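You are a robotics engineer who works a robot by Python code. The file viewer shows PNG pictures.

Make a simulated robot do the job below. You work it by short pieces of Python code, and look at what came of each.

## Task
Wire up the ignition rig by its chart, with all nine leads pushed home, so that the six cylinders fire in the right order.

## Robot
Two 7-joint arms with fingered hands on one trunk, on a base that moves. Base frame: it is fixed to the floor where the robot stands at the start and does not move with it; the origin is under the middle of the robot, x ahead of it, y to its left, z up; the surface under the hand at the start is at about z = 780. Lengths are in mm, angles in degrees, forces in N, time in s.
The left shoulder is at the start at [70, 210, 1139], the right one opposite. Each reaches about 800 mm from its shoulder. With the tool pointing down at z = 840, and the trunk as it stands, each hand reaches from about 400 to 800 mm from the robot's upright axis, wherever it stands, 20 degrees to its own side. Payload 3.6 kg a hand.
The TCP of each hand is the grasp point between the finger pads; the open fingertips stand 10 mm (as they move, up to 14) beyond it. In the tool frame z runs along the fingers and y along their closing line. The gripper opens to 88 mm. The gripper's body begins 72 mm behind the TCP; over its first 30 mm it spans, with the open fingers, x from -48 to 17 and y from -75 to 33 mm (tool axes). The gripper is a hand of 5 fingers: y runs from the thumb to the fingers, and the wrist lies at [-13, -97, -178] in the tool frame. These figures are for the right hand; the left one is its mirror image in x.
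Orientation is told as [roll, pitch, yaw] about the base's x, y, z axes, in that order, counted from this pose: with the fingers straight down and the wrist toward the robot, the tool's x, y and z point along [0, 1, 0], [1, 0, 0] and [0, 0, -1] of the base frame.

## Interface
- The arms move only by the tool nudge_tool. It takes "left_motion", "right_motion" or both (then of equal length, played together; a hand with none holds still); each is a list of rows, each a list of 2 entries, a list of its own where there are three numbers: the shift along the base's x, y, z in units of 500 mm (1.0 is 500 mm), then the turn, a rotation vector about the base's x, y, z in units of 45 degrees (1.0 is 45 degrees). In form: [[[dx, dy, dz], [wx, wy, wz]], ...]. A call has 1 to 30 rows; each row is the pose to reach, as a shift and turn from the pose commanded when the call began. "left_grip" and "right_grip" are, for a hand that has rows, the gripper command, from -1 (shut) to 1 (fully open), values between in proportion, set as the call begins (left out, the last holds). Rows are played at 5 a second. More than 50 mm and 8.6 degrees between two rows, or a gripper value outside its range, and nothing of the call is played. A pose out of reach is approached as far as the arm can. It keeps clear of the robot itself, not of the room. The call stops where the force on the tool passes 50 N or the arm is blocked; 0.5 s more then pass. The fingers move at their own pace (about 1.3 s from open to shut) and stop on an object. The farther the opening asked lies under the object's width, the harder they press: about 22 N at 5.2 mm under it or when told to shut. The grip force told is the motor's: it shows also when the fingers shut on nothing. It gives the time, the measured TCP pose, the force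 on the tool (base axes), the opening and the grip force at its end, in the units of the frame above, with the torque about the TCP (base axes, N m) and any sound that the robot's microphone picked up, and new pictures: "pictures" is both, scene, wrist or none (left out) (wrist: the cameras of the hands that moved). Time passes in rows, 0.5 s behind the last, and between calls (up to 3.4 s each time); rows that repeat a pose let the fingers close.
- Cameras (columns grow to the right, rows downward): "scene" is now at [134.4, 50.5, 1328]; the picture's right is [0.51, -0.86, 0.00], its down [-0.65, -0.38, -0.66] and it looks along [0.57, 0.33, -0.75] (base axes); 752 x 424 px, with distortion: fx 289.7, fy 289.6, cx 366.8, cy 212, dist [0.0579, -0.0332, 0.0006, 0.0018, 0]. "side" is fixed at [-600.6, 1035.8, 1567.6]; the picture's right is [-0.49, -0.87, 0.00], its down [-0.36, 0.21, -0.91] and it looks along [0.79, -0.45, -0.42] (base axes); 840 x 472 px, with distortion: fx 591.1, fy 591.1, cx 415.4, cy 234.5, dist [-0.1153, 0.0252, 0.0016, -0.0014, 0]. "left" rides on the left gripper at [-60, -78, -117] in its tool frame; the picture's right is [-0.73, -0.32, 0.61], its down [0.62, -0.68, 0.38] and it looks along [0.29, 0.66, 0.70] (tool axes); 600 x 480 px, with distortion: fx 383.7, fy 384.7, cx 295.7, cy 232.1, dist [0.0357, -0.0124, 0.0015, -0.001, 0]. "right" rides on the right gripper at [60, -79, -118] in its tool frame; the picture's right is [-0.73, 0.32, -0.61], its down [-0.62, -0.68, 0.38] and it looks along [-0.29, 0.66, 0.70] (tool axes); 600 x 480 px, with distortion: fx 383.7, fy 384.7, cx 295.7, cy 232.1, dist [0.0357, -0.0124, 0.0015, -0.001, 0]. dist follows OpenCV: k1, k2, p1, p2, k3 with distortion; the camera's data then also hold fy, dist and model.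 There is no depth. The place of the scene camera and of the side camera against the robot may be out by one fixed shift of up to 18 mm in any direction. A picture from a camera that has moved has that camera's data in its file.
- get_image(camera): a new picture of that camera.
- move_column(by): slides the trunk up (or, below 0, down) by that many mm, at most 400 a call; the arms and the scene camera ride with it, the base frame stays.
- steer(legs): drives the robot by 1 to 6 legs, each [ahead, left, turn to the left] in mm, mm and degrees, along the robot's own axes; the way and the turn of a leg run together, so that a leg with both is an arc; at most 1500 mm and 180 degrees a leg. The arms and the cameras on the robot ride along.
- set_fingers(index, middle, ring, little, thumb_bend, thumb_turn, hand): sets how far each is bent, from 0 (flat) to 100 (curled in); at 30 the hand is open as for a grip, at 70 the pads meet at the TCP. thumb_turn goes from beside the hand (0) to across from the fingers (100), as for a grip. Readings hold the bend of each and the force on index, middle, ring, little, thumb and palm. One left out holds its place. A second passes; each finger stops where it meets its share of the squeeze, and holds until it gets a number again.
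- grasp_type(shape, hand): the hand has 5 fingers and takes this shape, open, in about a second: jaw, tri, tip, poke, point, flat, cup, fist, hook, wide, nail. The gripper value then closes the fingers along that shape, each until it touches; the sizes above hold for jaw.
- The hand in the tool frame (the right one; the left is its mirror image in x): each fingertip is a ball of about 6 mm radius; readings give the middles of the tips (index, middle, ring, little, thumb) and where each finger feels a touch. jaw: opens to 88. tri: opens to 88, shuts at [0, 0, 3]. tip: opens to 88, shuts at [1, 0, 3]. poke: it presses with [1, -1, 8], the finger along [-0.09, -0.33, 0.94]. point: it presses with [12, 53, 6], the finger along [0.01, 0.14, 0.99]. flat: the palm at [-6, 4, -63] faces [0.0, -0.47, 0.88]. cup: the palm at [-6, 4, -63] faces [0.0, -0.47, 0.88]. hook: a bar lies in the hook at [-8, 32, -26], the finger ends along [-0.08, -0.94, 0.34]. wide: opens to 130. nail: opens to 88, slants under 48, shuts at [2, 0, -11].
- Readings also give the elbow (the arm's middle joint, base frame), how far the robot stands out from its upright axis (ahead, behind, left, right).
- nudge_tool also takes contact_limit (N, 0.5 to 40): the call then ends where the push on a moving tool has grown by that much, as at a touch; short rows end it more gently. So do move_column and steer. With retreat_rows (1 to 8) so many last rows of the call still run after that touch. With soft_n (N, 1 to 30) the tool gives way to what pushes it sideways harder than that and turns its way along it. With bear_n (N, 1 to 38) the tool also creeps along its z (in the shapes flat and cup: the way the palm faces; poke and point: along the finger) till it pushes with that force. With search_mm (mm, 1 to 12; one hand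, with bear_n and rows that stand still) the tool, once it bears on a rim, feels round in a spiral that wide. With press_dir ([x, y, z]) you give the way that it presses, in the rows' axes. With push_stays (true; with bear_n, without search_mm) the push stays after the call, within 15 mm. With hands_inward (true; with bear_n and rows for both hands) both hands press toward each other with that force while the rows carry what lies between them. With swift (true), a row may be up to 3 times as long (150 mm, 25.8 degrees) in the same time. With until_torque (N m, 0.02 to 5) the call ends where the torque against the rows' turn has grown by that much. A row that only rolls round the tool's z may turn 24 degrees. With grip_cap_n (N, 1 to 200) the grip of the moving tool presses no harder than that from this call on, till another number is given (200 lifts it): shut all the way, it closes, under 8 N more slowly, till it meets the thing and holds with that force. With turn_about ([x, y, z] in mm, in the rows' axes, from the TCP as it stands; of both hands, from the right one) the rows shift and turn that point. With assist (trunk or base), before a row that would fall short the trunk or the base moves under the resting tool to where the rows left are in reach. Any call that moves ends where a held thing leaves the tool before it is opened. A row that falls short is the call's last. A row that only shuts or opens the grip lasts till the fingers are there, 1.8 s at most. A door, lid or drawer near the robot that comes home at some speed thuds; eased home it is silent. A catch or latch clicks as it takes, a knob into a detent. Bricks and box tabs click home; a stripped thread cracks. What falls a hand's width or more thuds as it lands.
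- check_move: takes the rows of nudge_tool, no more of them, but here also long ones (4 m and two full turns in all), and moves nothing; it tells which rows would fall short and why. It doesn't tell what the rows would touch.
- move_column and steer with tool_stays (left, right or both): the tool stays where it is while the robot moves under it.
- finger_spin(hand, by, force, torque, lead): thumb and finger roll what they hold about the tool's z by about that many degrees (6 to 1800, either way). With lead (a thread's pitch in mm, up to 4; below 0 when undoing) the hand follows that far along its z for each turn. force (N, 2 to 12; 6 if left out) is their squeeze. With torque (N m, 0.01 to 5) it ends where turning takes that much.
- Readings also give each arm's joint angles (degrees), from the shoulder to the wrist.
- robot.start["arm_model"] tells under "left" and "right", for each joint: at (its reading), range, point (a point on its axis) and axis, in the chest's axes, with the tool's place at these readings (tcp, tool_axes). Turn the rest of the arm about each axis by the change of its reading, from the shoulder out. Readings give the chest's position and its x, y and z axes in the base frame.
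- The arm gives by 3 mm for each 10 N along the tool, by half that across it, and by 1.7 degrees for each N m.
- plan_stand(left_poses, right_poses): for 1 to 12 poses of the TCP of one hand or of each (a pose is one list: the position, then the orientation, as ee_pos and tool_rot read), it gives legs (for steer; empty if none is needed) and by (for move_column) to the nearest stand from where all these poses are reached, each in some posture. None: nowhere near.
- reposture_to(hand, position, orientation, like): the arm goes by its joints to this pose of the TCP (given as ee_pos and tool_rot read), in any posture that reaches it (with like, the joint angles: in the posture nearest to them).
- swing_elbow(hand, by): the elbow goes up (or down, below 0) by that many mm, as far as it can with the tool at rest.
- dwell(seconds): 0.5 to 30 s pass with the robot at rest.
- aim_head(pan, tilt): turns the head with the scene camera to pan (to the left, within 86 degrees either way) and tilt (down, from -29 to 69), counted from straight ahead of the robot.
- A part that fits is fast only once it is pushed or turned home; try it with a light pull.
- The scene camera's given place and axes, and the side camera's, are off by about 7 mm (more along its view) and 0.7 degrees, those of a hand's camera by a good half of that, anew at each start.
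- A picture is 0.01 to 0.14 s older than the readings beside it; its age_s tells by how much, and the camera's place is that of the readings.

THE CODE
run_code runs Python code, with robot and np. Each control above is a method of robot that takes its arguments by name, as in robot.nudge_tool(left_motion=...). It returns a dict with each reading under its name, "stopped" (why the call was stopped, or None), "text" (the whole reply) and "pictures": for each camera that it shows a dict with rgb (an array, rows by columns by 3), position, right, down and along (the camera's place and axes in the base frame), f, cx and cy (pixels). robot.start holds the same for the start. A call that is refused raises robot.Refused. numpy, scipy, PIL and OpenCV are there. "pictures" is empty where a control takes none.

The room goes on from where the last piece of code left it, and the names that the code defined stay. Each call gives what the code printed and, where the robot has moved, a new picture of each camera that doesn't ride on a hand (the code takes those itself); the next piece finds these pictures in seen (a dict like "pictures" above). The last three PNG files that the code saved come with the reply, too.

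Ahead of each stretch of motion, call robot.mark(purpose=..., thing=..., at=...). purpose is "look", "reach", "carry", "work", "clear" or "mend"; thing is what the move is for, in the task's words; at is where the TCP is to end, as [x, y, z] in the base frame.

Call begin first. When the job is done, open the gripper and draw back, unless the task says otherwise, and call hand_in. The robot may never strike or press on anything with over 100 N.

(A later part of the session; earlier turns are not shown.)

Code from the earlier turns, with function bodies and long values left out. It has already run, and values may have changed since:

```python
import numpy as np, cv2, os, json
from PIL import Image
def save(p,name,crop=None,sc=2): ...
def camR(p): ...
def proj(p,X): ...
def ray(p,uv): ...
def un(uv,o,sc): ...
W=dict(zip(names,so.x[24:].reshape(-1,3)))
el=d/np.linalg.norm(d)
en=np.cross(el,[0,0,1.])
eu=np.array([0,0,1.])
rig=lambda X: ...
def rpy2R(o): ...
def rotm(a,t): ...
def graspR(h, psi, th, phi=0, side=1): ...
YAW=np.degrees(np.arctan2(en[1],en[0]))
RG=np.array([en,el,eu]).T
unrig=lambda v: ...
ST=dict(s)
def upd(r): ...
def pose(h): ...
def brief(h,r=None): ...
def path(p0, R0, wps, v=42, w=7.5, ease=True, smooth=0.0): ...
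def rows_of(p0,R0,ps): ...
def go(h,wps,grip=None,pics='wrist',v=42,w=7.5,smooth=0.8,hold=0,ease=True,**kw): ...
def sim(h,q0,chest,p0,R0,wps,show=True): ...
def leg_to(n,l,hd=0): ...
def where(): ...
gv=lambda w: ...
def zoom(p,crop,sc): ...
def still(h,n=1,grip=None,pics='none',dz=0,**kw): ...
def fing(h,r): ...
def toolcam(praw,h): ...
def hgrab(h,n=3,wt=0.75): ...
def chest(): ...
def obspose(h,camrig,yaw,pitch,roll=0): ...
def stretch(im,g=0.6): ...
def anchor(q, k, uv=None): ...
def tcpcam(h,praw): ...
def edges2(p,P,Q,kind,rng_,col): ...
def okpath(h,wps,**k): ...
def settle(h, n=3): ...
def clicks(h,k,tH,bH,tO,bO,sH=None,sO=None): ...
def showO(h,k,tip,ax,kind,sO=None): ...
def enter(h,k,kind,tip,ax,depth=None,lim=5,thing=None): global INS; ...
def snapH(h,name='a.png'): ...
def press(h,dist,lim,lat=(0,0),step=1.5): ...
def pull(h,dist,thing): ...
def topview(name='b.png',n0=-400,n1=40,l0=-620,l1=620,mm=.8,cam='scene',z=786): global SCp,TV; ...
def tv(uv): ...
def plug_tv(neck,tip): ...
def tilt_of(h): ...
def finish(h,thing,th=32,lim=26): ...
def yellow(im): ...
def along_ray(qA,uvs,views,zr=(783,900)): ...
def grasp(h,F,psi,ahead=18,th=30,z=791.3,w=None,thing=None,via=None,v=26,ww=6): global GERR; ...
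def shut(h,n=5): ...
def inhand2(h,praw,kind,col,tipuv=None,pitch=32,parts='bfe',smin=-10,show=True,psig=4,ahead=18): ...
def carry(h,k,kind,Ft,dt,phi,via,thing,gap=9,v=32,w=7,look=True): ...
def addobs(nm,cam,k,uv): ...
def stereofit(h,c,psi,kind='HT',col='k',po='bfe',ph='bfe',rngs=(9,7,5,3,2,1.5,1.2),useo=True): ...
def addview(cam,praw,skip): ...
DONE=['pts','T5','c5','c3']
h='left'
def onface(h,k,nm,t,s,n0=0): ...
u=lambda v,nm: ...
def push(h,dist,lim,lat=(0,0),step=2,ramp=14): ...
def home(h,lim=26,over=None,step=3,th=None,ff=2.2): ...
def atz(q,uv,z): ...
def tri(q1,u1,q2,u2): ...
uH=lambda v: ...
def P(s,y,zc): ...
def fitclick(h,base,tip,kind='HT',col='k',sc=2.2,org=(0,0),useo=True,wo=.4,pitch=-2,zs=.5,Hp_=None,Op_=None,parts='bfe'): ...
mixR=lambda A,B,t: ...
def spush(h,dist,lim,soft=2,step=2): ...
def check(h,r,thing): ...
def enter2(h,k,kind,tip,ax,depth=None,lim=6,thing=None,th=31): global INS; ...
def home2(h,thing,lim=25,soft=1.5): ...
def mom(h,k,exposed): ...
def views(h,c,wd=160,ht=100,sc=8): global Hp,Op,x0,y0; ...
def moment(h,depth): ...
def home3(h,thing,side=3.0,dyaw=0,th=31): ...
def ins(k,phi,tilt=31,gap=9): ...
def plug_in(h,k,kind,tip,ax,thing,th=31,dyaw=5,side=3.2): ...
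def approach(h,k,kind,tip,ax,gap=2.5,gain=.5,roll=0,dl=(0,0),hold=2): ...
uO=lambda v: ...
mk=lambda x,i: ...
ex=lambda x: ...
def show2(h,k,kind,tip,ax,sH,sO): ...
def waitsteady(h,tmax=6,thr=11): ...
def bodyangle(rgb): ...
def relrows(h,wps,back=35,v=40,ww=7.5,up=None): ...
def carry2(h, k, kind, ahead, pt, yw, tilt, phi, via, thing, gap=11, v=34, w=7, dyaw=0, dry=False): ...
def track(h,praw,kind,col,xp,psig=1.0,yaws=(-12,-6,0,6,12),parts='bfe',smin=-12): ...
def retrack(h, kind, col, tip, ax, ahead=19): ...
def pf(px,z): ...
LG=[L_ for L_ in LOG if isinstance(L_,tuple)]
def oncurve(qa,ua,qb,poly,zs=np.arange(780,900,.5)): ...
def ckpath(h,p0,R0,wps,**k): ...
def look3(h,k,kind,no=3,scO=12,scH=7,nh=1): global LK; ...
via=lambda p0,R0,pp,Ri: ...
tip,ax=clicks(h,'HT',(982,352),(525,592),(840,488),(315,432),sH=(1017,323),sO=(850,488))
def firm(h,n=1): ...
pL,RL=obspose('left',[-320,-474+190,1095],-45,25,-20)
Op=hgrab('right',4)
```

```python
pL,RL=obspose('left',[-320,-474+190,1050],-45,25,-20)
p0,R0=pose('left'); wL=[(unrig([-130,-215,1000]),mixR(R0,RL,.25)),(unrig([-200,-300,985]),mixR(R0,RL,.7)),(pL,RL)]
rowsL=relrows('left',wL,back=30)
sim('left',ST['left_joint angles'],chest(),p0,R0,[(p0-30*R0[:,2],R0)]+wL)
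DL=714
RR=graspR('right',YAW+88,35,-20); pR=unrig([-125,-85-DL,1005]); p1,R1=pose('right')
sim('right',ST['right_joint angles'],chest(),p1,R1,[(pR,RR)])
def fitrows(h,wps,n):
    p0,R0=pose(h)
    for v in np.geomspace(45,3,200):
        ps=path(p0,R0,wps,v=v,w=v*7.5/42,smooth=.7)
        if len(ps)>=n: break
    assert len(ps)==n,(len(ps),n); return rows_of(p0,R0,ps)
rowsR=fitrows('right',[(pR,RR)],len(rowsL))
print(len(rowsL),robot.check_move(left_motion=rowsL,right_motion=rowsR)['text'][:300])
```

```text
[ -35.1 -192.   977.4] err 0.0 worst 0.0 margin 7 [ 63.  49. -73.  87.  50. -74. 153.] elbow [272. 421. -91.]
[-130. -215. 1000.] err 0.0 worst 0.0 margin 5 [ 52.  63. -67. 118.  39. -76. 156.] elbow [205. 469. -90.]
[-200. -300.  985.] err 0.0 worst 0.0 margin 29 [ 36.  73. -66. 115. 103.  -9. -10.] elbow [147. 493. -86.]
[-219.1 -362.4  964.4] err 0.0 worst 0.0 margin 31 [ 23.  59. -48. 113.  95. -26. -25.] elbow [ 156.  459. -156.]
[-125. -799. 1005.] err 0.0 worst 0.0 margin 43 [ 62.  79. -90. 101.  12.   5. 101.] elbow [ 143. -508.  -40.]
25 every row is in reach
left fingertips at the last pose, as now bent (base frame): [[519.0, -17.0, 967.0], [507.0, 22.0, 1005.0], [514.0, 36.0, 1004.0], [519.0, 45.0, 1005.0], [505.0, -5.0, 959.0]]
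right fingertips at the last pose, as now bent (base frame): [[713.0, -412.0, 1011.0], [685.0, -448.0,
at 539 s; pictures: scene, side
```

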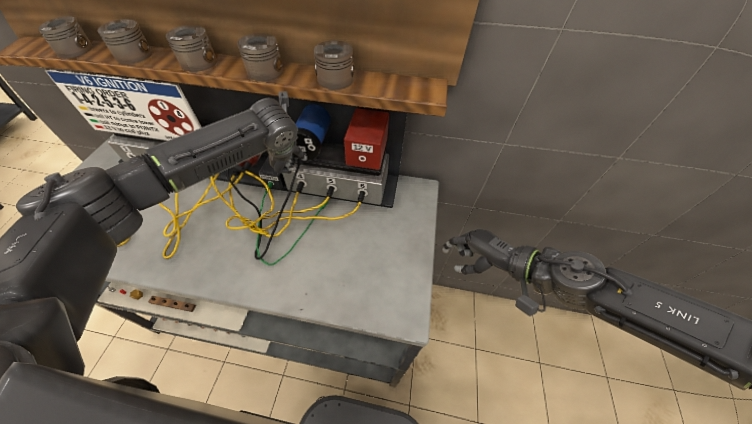

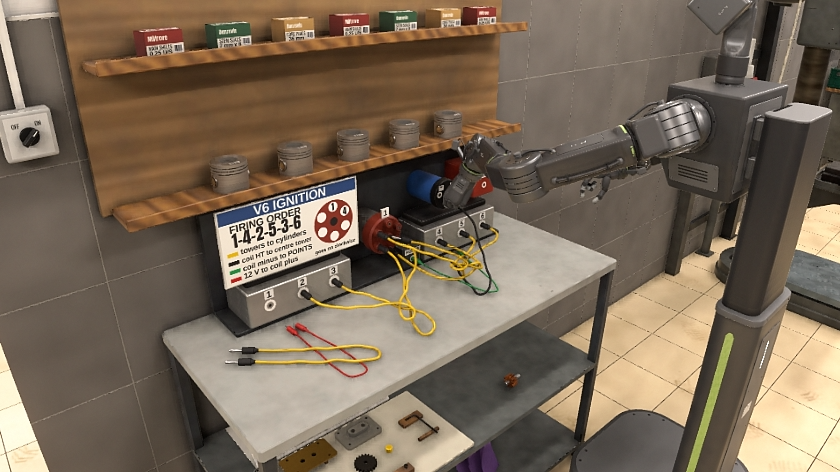

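```python
robot.mark(purpose='clear',thing='black lead at coil HT',at=pL.tolist())
r=upd(robot.nudge_tool(left_motion=rowsL,right_motion=rowsR,left_grip=gv(24),right_grip=gv(26))); brief('left'); brief('right')
print(rig(pose('left')[0]),rig(pose('right')[0]),r['stopped'])
if r['stopped'] is None:
    robot.mark(purpose='mend',thing='slipped plug of the yellow lead from cylinder 4',at=unrig([-125,-85,1005]).tolist())
    r=upd(robot.steer(legs=[leg_to(-664,240,0)])); print(r['stopped']); where(); print(rig(pose('left')[0]),rig(pose('right')[0]))
h='right'
Hp=hgrab('right',3); save(Hp['rgb'],'a.png',sc=2.2); Op=hgrab('left',3); save(Op['rgb'],'b.png',sc=2.2)
```

```text
t 544.8 stop None | left [511.9, -9.6, 967.6] [-19.9, -25.1, -33.4] F [0.3, -0.7, 0.4] T [0.0, -0.02, 0.01] w 26.0 g 0.1 q [  72.   64. -108.  114.   -1.    5.   85.]
t 544.8 stop None | right [692.7, -419.0, 1005.7] [35.0, -20.1, 9.4] F [0.1, -0.2, -0.2] T [0.02, 0.02, -0.02] w 26.0 g 0.0 q [ 49.  79. -74. 100. -20.   5. 131.]
[-221.7 -363.8  967.6] [-126.5 -801.1 1005.7] None
None
robot rig [-661.1  246.1 1273.8] hd 0.2
[-223.6  363.4  965.8] [-125.1  -73.5 1006.5]
at 549 s; pictures: scene, side, a.png, b.png
```

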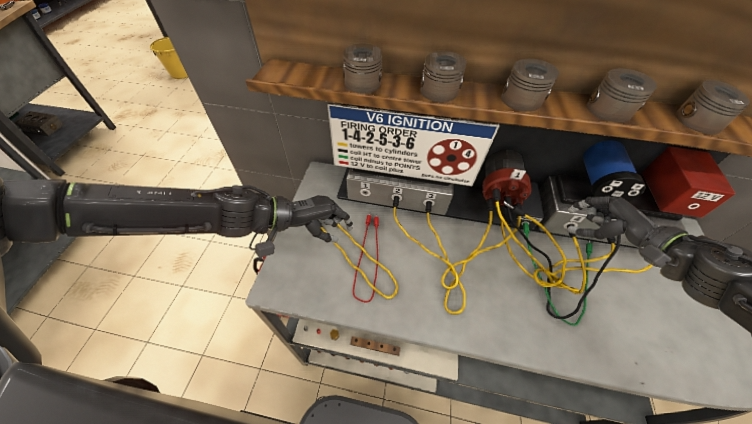

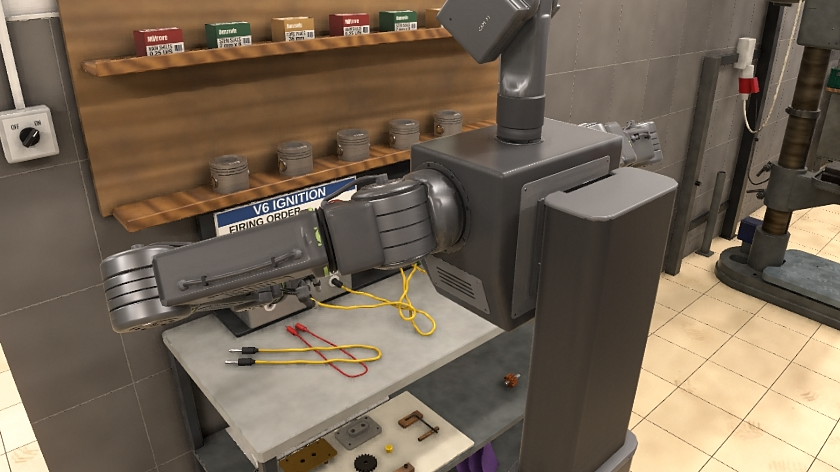

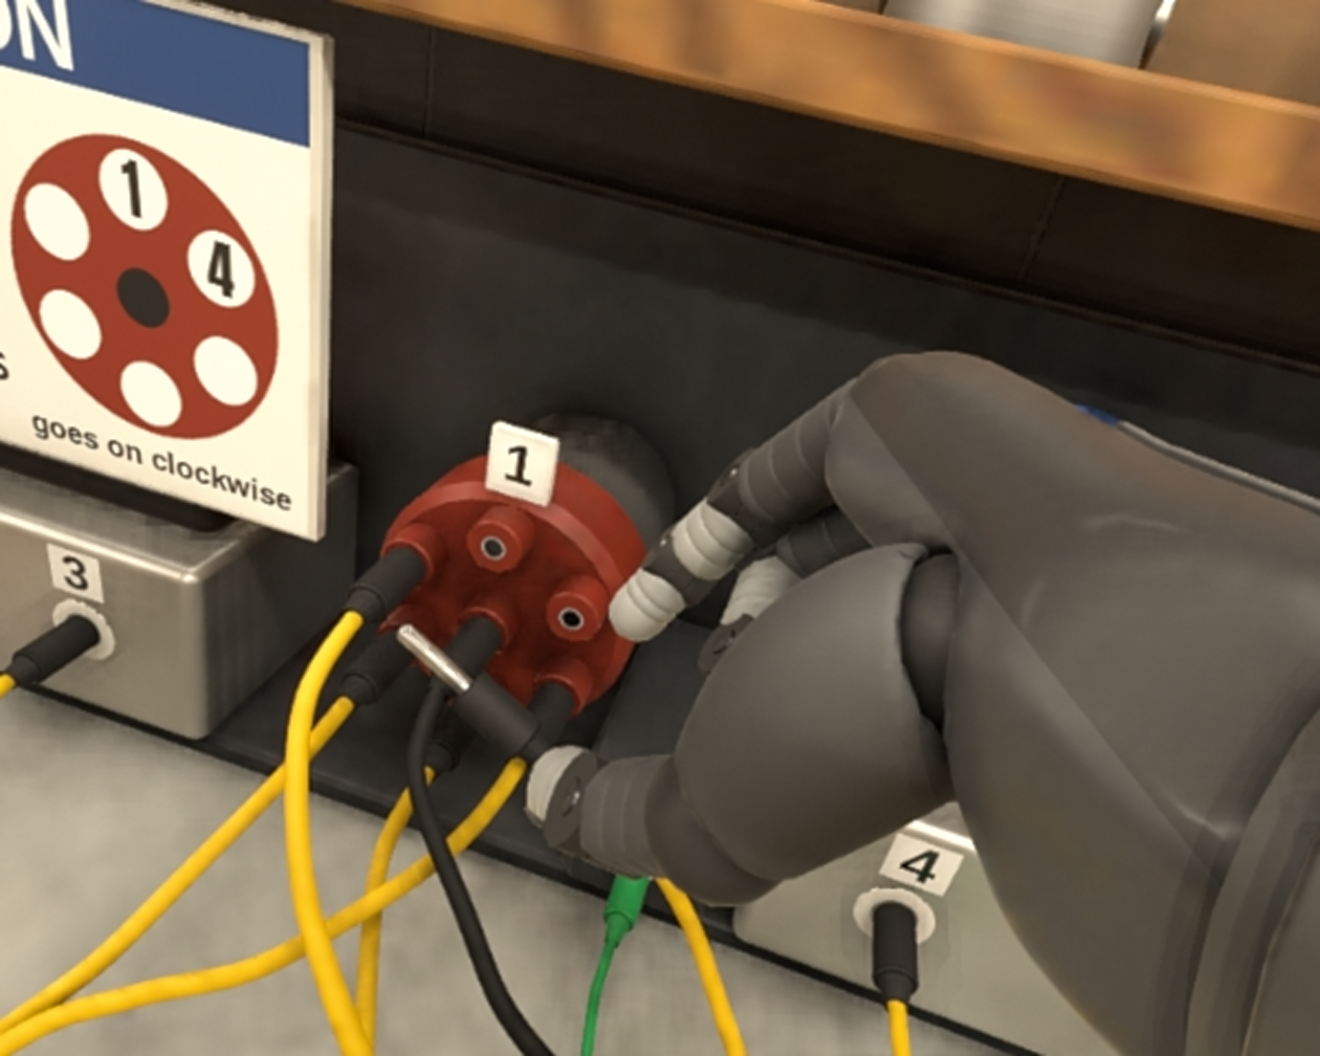

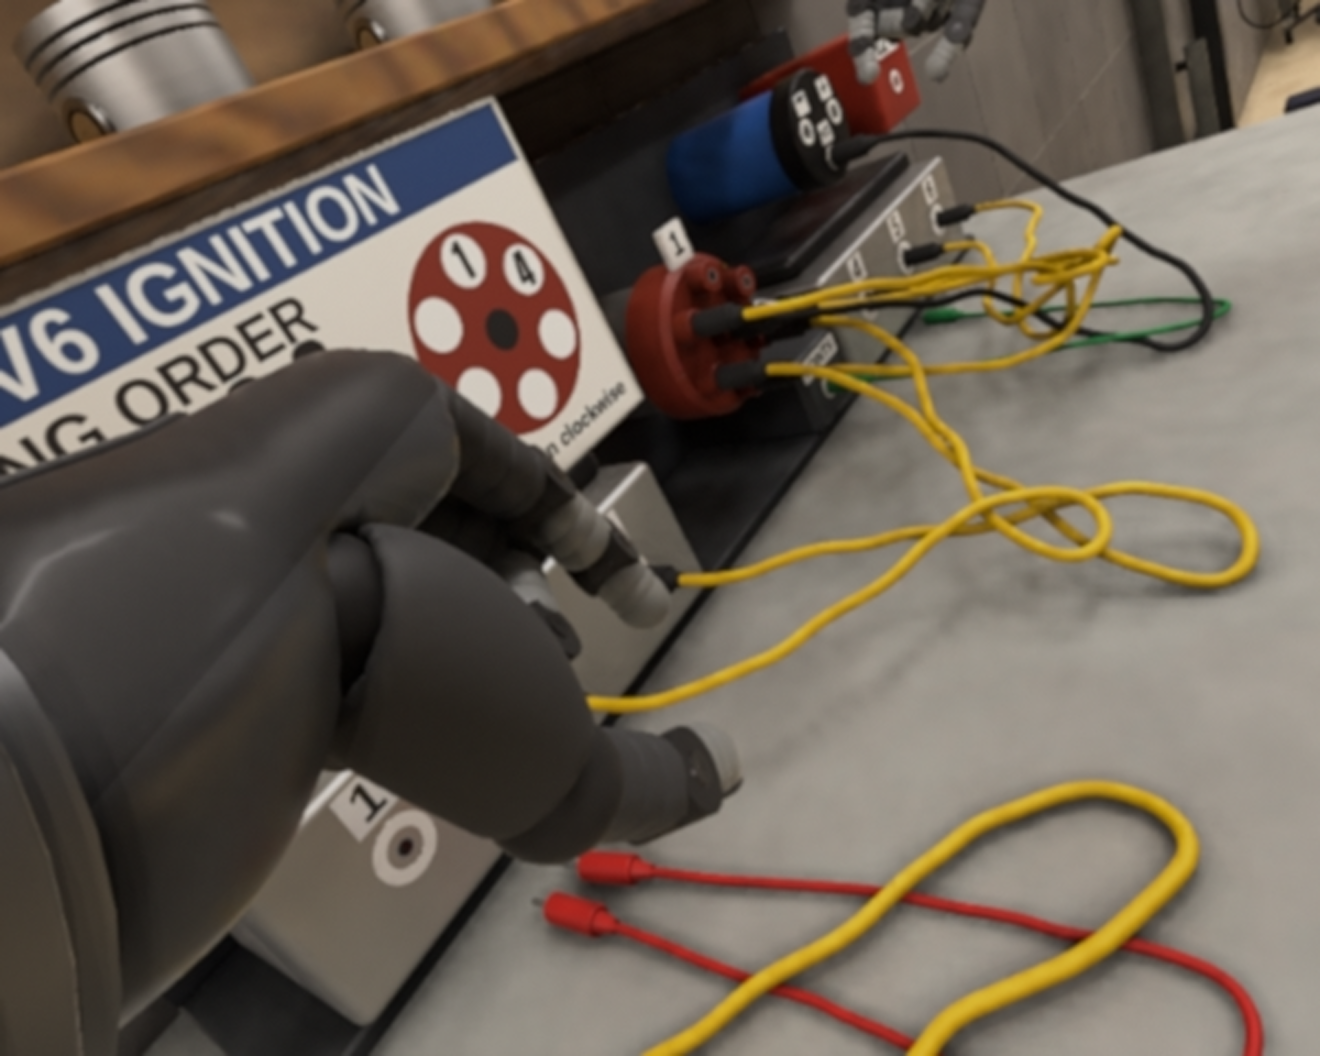

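```python
qH=tcpcam('right',Hp); qH,sh=anchor(qH,'T4',un((571,618),(0,0),2.2)); print('shift',RG.T@sh, 'T1 px',proj(qH,W['T1'])[0]*2.2+.6)
qL=toolcam(dict(Op,rgb=LG[-1][5]),'left'); pl,Rl=np.array([610.8,348.4,921.9]),rpy2R([-22.2,11.6,101.6])
qL['position']=pl+Rl@qL['position']; qL['right'],qL['down'],qL['along']=camR(qL)@Rl.T
qL,shL=anchor(qL,'T4',un((913,545),(0,0),2.2)); print('shiftL',RG.T@shL,'T1 px',proj(qL,W['T1'])[0]*2.2+.6)
for nm,a,b in (('tip',(400,627),(659,429)),('base',(467,687),(712,556))):
    Pn,e=tri(qH,un(a,(0,0),2.2),qL,un(b,(0,0),2.2)); print(nm,rig(Pn),e); globals()['P_'+nm]=Pn
dd=P_tip-P_base; print(np.linalg.norm(dd),RG.T@dd/np.linalg.norm(dd))
Image.fromarray(stretch(zoom(Hp,(160,230,300,370),8),.7)).save('a.png')
```

```text
shift [-0.9  1.7 -0.7] T1 px [493.3 547.4]
shiftL [0.5 0.  0.2] T1 px [825.2 361.8]
tip [-32.3  17.1 922.4] 0.5109625976496668
base [-33.9  -9.7 908.3] 0.11273000895765783
30.327252621734047 [0.1 0.9 0.5]
at 549 s; pictures: a.png
```

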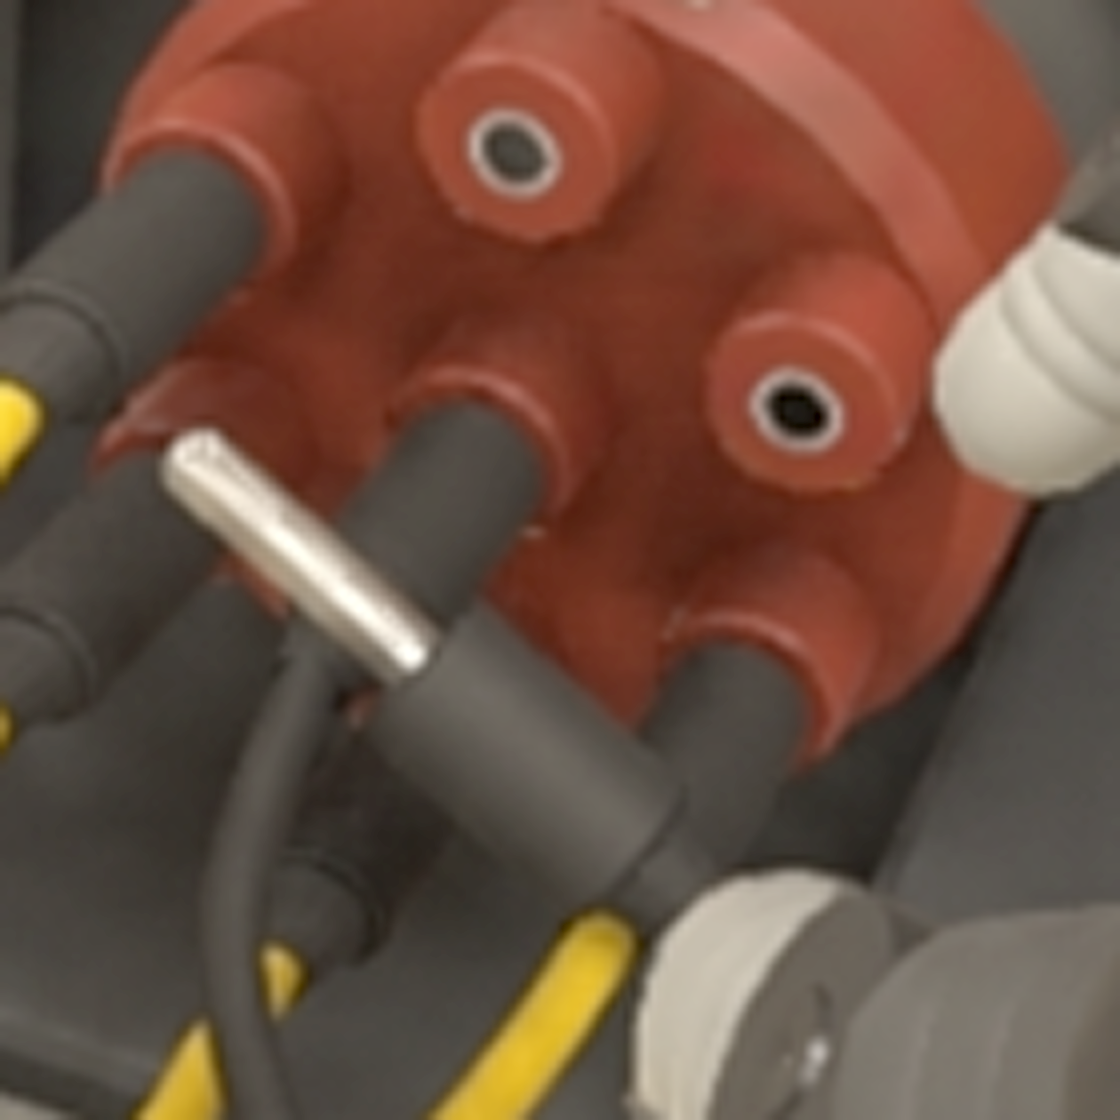

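```python
def grasp3(h,d,rel,phi):
    # tool orientation for a plug of any axis d: fingers leaning rel toward the pin, rolled phi about the axis
    d=d/np.linalg.norm(d); psi=np.degrees(np.arctan2(d[1],d[0])); pit=np.degrees(np.arcsin(d[2]))
    return rotm(d,np.radians(phi))@graspR(h,psi,rel+pit)
dP=dd/np.linalg.norm(dd); FP=P_tip-30*dP; gP=FP-19*dP; RP=grasp3('right',dP,14,-17)
tP=gP-sh-RP@np.array([.4,.3,3.6]); print(rig(gP),rig(tP),'tool z',RG.T@RP[:,2],'tool y',RG.T@RP[:,1])
hv=(tP-35*RP[:,2],RP); p0,R0=pose(h)
print(okpath(h,[hv,(tP,RP)])); sim(h,ST['right_joint angles'],chest(),p0,R0,[hv,(tP,RP)])
robot.mark(purpose='mend',thing='slipped plug of the yellow lead from cylinder 4',at=tP.tolist())
r=go(h,[hv],grip=gv(24),v=24,hold=1,pics='none')
Hp2=hgrab('right',3); q2=tcpcam('right',Hp2)
im=cv2.resize(Hp2['rgb'],None,fx=2.2,fy=2.2,interpolation=cv2.INTER_CUBIC)
for P_ in (W['T4'],W['T1'],P_tip,FP,gP): 
    u=(proj(q2,P_)[0]+.5)*2.2-.5; print(u); cv2.drawMarker(im,tuple(int(round(v)) for v in u),(0,255,255),cv2.MARKER_CROSS,6,1)
Image.fromarray(im).save('a.png')
```

```text
[-34.9 -26.1 899.6] [-35.4 -30.4 902.5] tool z [ 0.3  0.6 -0.7] tool y [ 0.9 -0.2  0.3]
(5, 'every row is in reach')
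[-46.7 -52.3 927.3] err 0.0 worst 0.0 margin 65 [ 52.  59. -82.  75.  21.   7.  99.] elbow [ 217. -459. -111.]
[-35.4 -30.4 902.5] err 0.0 worst 0.0 margin 68 [ 49.  53. -79.  70.  25.   7.  92.] elbow [ 230. -439. -132.]
t 550.8 stop None | right [621.4, 328.9, 926.8] [42.8, -15.1, 0.0] F [0.8, 0.1, 0.7] T [-0.01, 0.03, 0.02] w 24.1 g 0.1 q [ 44.  58. -70.  76. -15.   7. 130.]
[556.1 548.3]
[411.4 461.9]
[281.1 613.4]
[410.6 685.5]
[489.5 729.7]
at 551 s; pictures: scene, side, a.png
```

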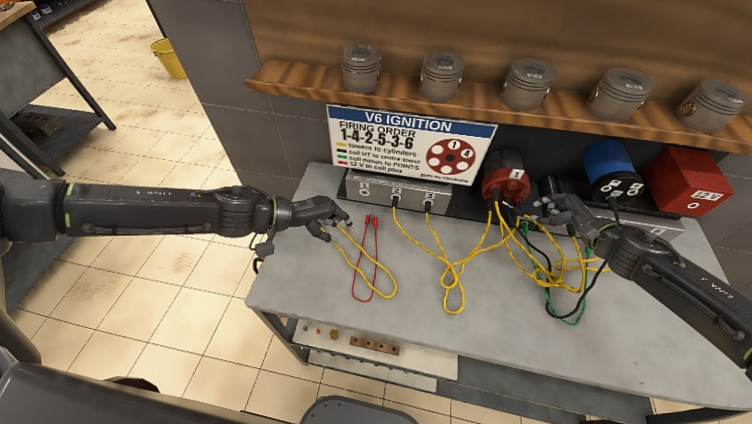

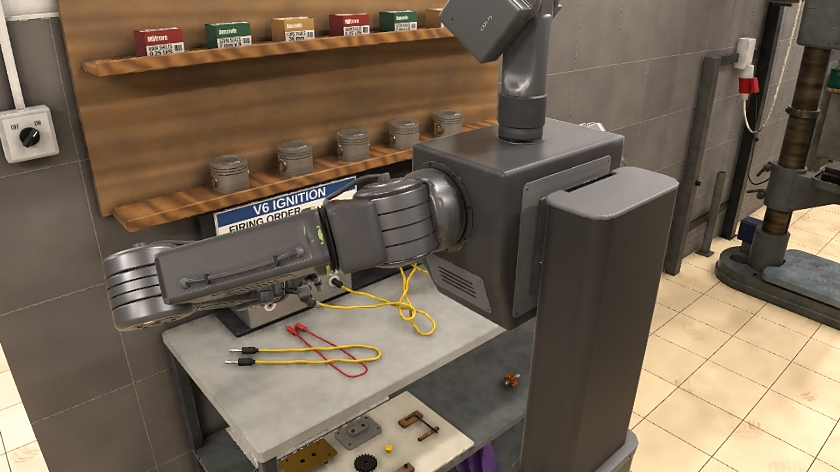

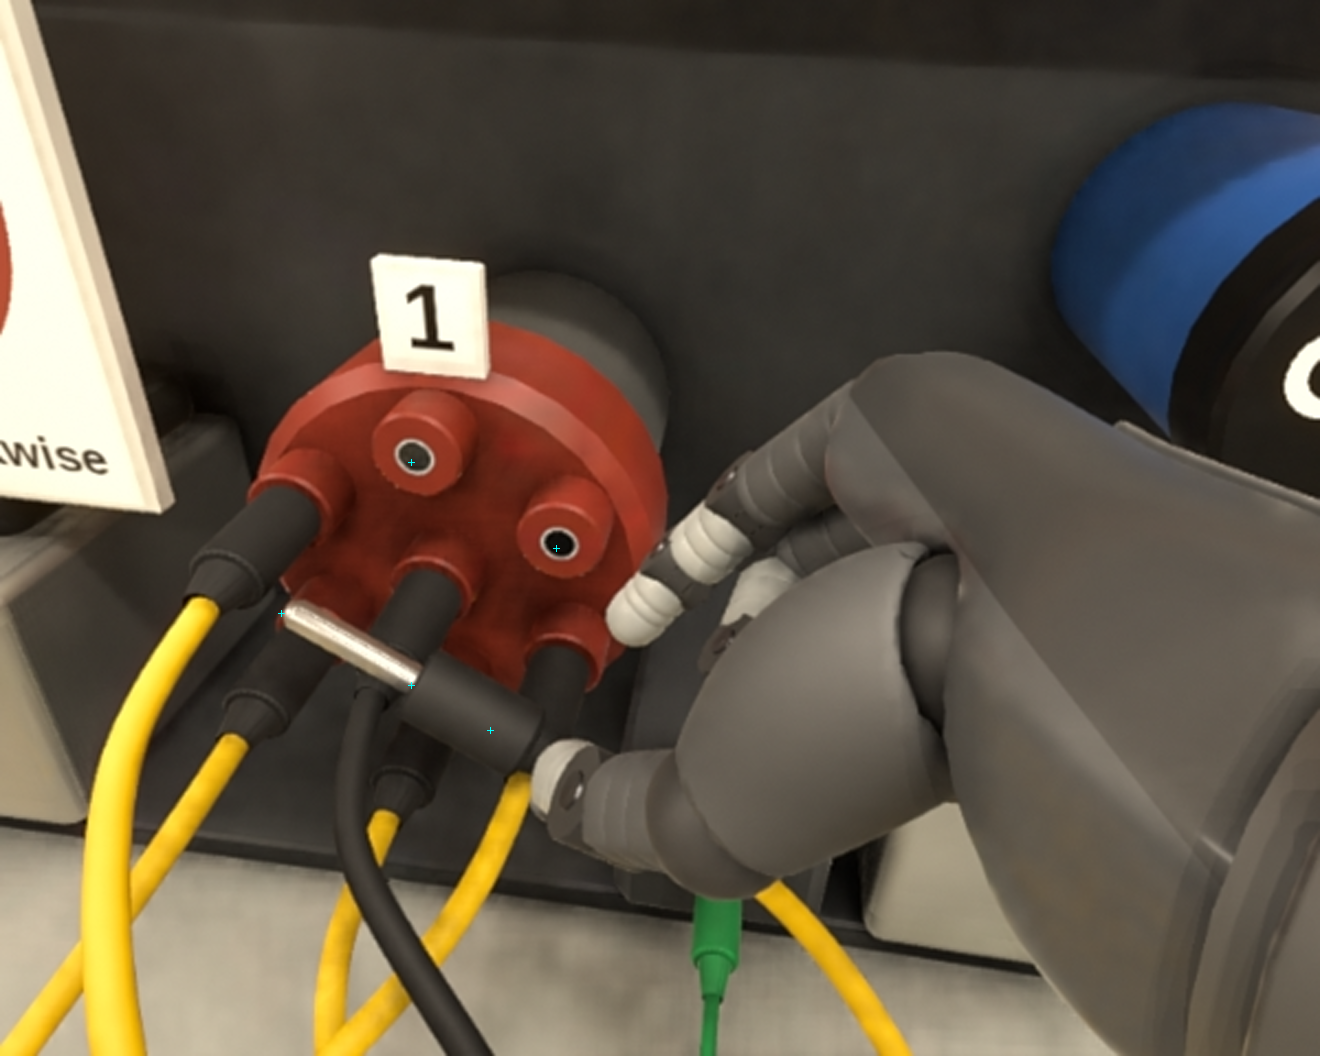

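```python
q2a,sh2=anchor(q2,'T4',un((559,543),(0,0),2.2)); print(RG.T@sh2)
v=ray(q2,un((559,543),(0,0),2.2)); shf=sh2+v*(sh@v)
tP=gP-shf-RP@np.array([.4,.3,3.6])-0.3*dP; p0,R0=pose(h)
ps=[(p0+(tP-p0)*f,mixR(R0,RP,min(1,2*f))) for f in (.2,.45,.68,.85,.95,1,1)]
r=upd(robot.nudge_tool(right_motion=rows_of(p0,R0,ps),contact_limit=5)); brief(h); fing(h,r); print('err',RG.T@(tP-pose(h)[0]))
Hp=hgrab(h,2); Image.fromarray(stretch(zoom(Hp,(160,200,380,380),6),.7)).save('a.png')
Op=hgrab('left',4); cO=proj(tcpcam('left',Op),gP)[0]; x0,y0=int(cO[0]-50),int(cO[1]-45); Image.fromarray(stretch(zoom(Op,(x0,y0,x0+100,y0+70),12),.7)).save('b.png')
```

```text
[-0.8  0.5 -1. ]
t 552.8 stop None | right [628.1, 355.5, 902.7] [42.8, -15.1, 0.0] F [0.1, -0.2, 0.1] T [-0.01, 0.02, 0.04] w 24.1 g 0.0 q [ 43.  52. -68.  71. -16.   6. 127.]
tips [-0.3, 17.7, 2.3] [0.1, -19.0, 2.2] ff [0.0, 0.1, 0.0, 0.0, 0.0, 0.0] touch None []
err [-0.8 -0.  -0.1]
at 553 s; pictures: scene, side, a.png, b.png
```

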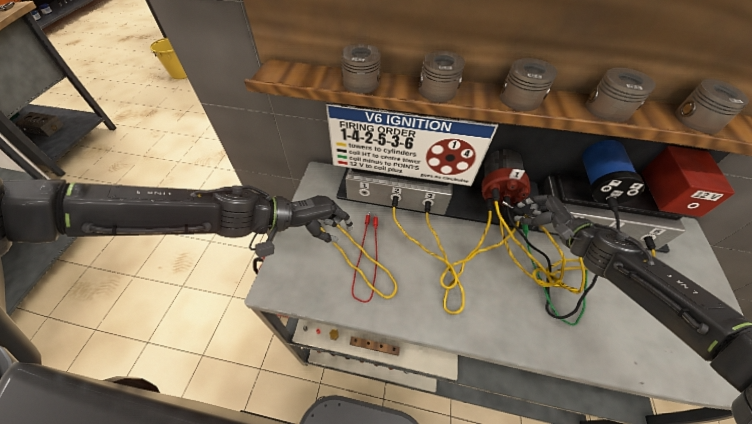

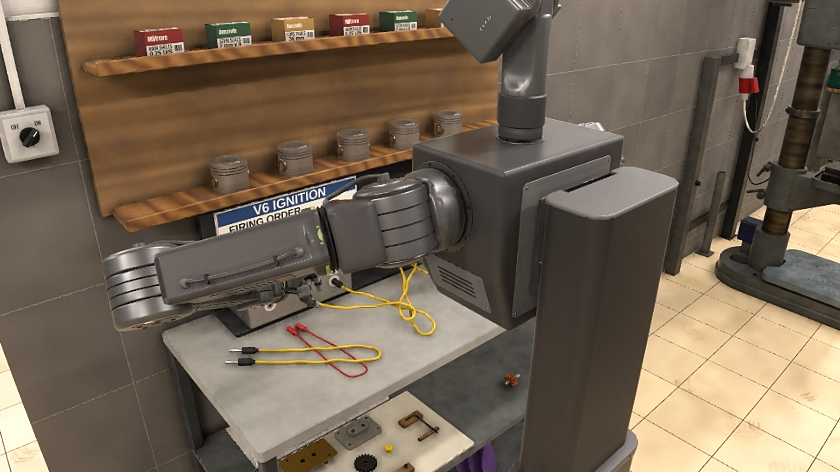

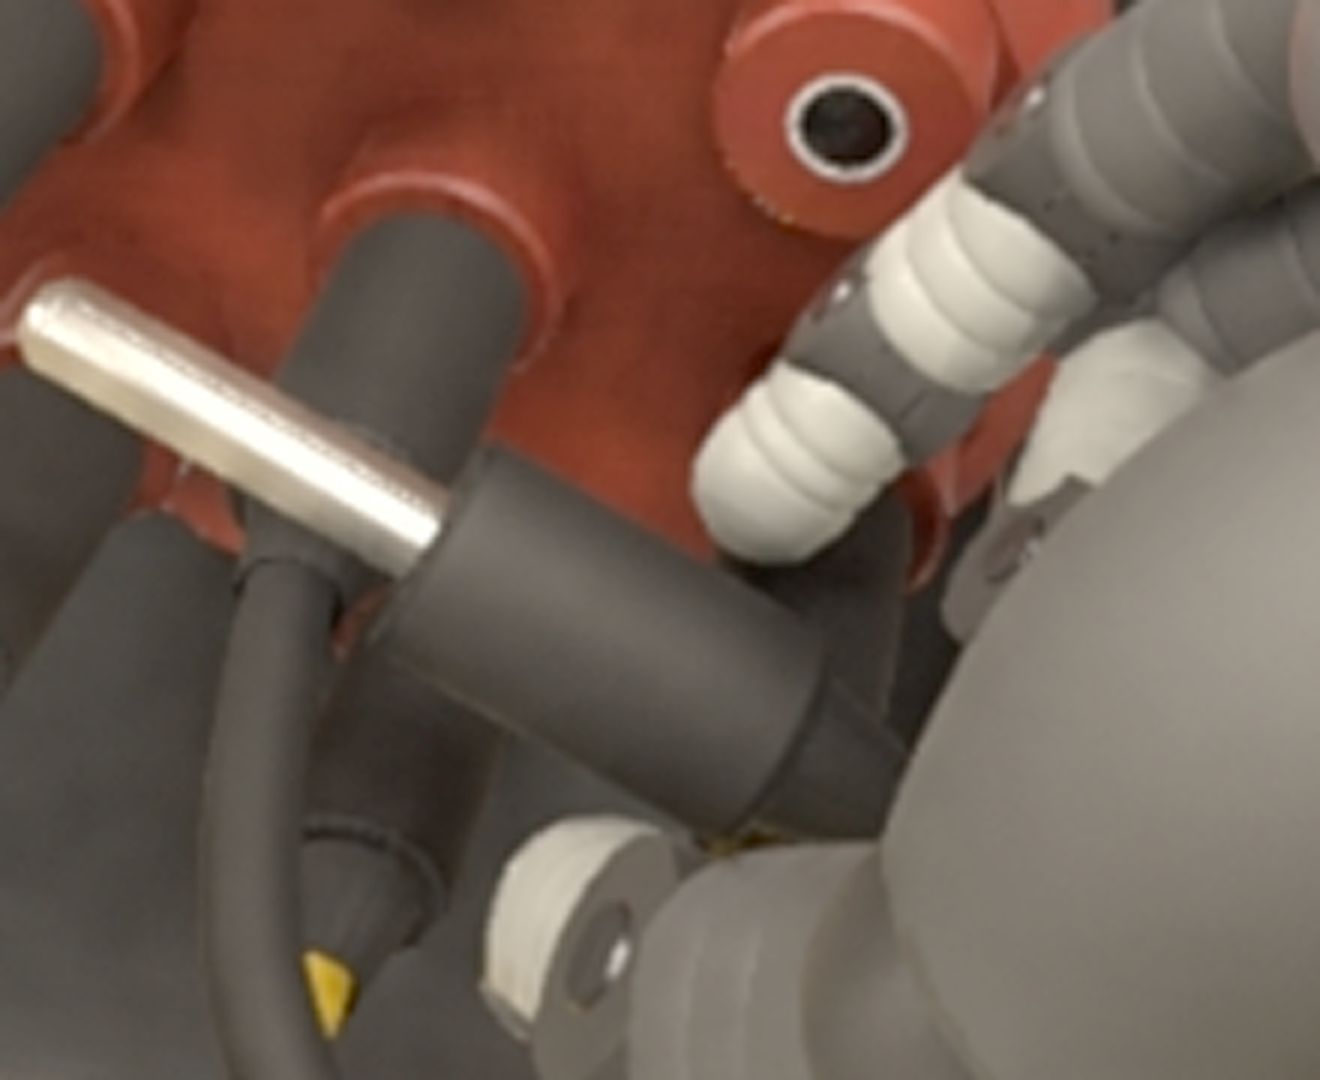

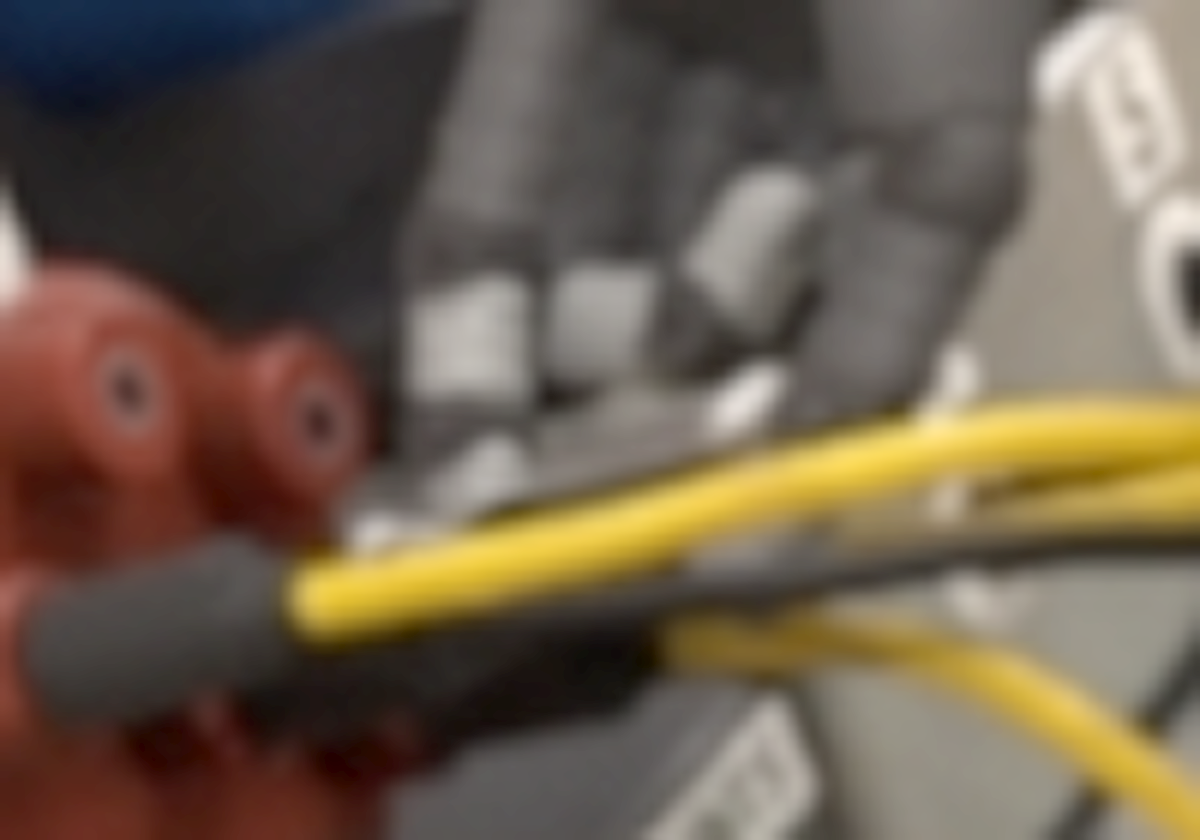

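```python
r=still(h,4,grip=-1,grip_cap_n=12); fing(h,r)
Hp=hgrab(h,2)
Ft,dt,im=inhand2(h,Hp,'HT','k',psig=2,ahead=19,pitch=14)
Image.fromarray(im).save('a.png') if isinstance(im,np.ndarray) else im.save('a.png')
```

```text
t 554.7 stop None | right [627.8, 355.4, 903.1] [42.8, -15.1, 0.0] F [-0.8, 0.5, 1.4] T [-0.01, -0.05, 0.04] w 8.5 g 12.1 q [ 43.  52. -68.  71. -16.   6. 127.]
tips [0.8, 9.2, 4.5] [-1.2, -12.1, 2.5] ff [11.3, 0.0, 0.0, 0.0, 10.6, 0.0] touch [[0.3, 5.7, 4.0], None, None, None, [-1.0, -10.1, 3.6]] []
in hand: ahead,y,up,pitch,yaw [21.7  3.  -0.8 14.  -2.2] score 4.0 rms 0.19 sd [0.3 0.6 1.2 1.9 3.8] tip [50.4  1.  15.8]
at 555 s; pictures: scene, side, a.png
```

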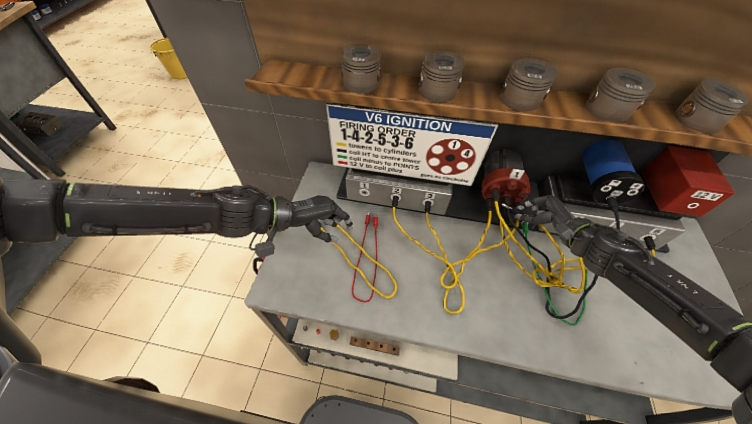

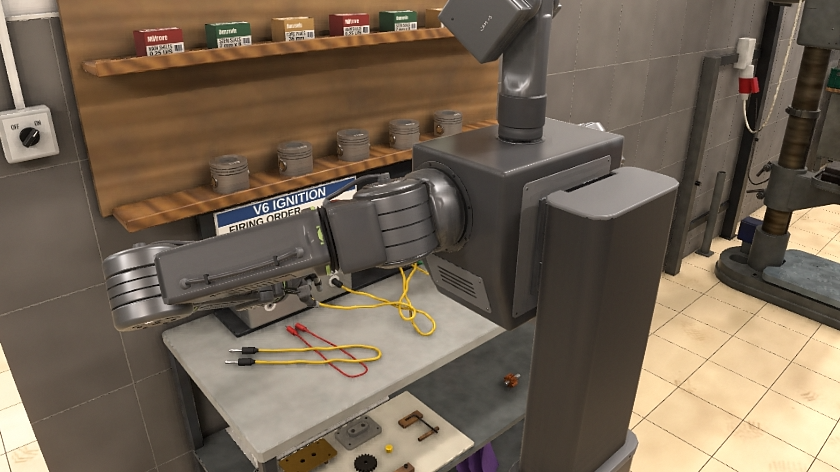

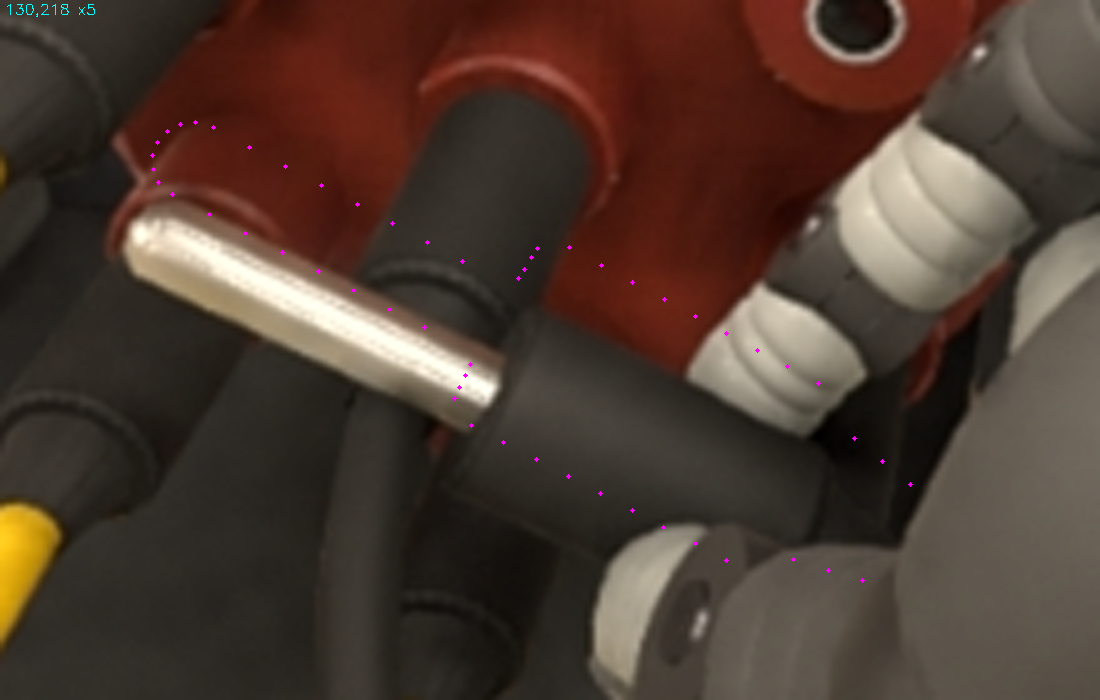

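```python
via=lambda p0,R0,pp,Ri:[(p0+14*eu-9*el-5*en,R0),(unrig([-75,-55,932]),mixR(R0,Ri,.25)),(unrig([-95,-48,930]),mixR(R0,Ri,.7))]
carry2(h,'T4','HT',19,12,-2,24,24,via,'yellow lead from cylinder 4 to tower 4',gap=9,v=22,w=7);
```

```text
t 558.4 stop None | right [602.5, 349.6, 916.0] [23.9, 24.1, -78.6] F [0.2, -0.2, -0.2] T [-0.01, -0.01, 0.05] w 7.5 g 5.5 q [ 67.  46. -88.  84.  50. -71. 150.]
tips [0.8, 9.2, 4.5] [1.4, -11.6, 2.2] ff [4.4, 0.0, 0.0, 0.1, 3.8, 0.1] touch [[0.6, 6.1, 5.6], None, None, None, [-0.3, -7.4, 4.1]] []
at 558 s; pictures: scene, side, H.png, O.png
```

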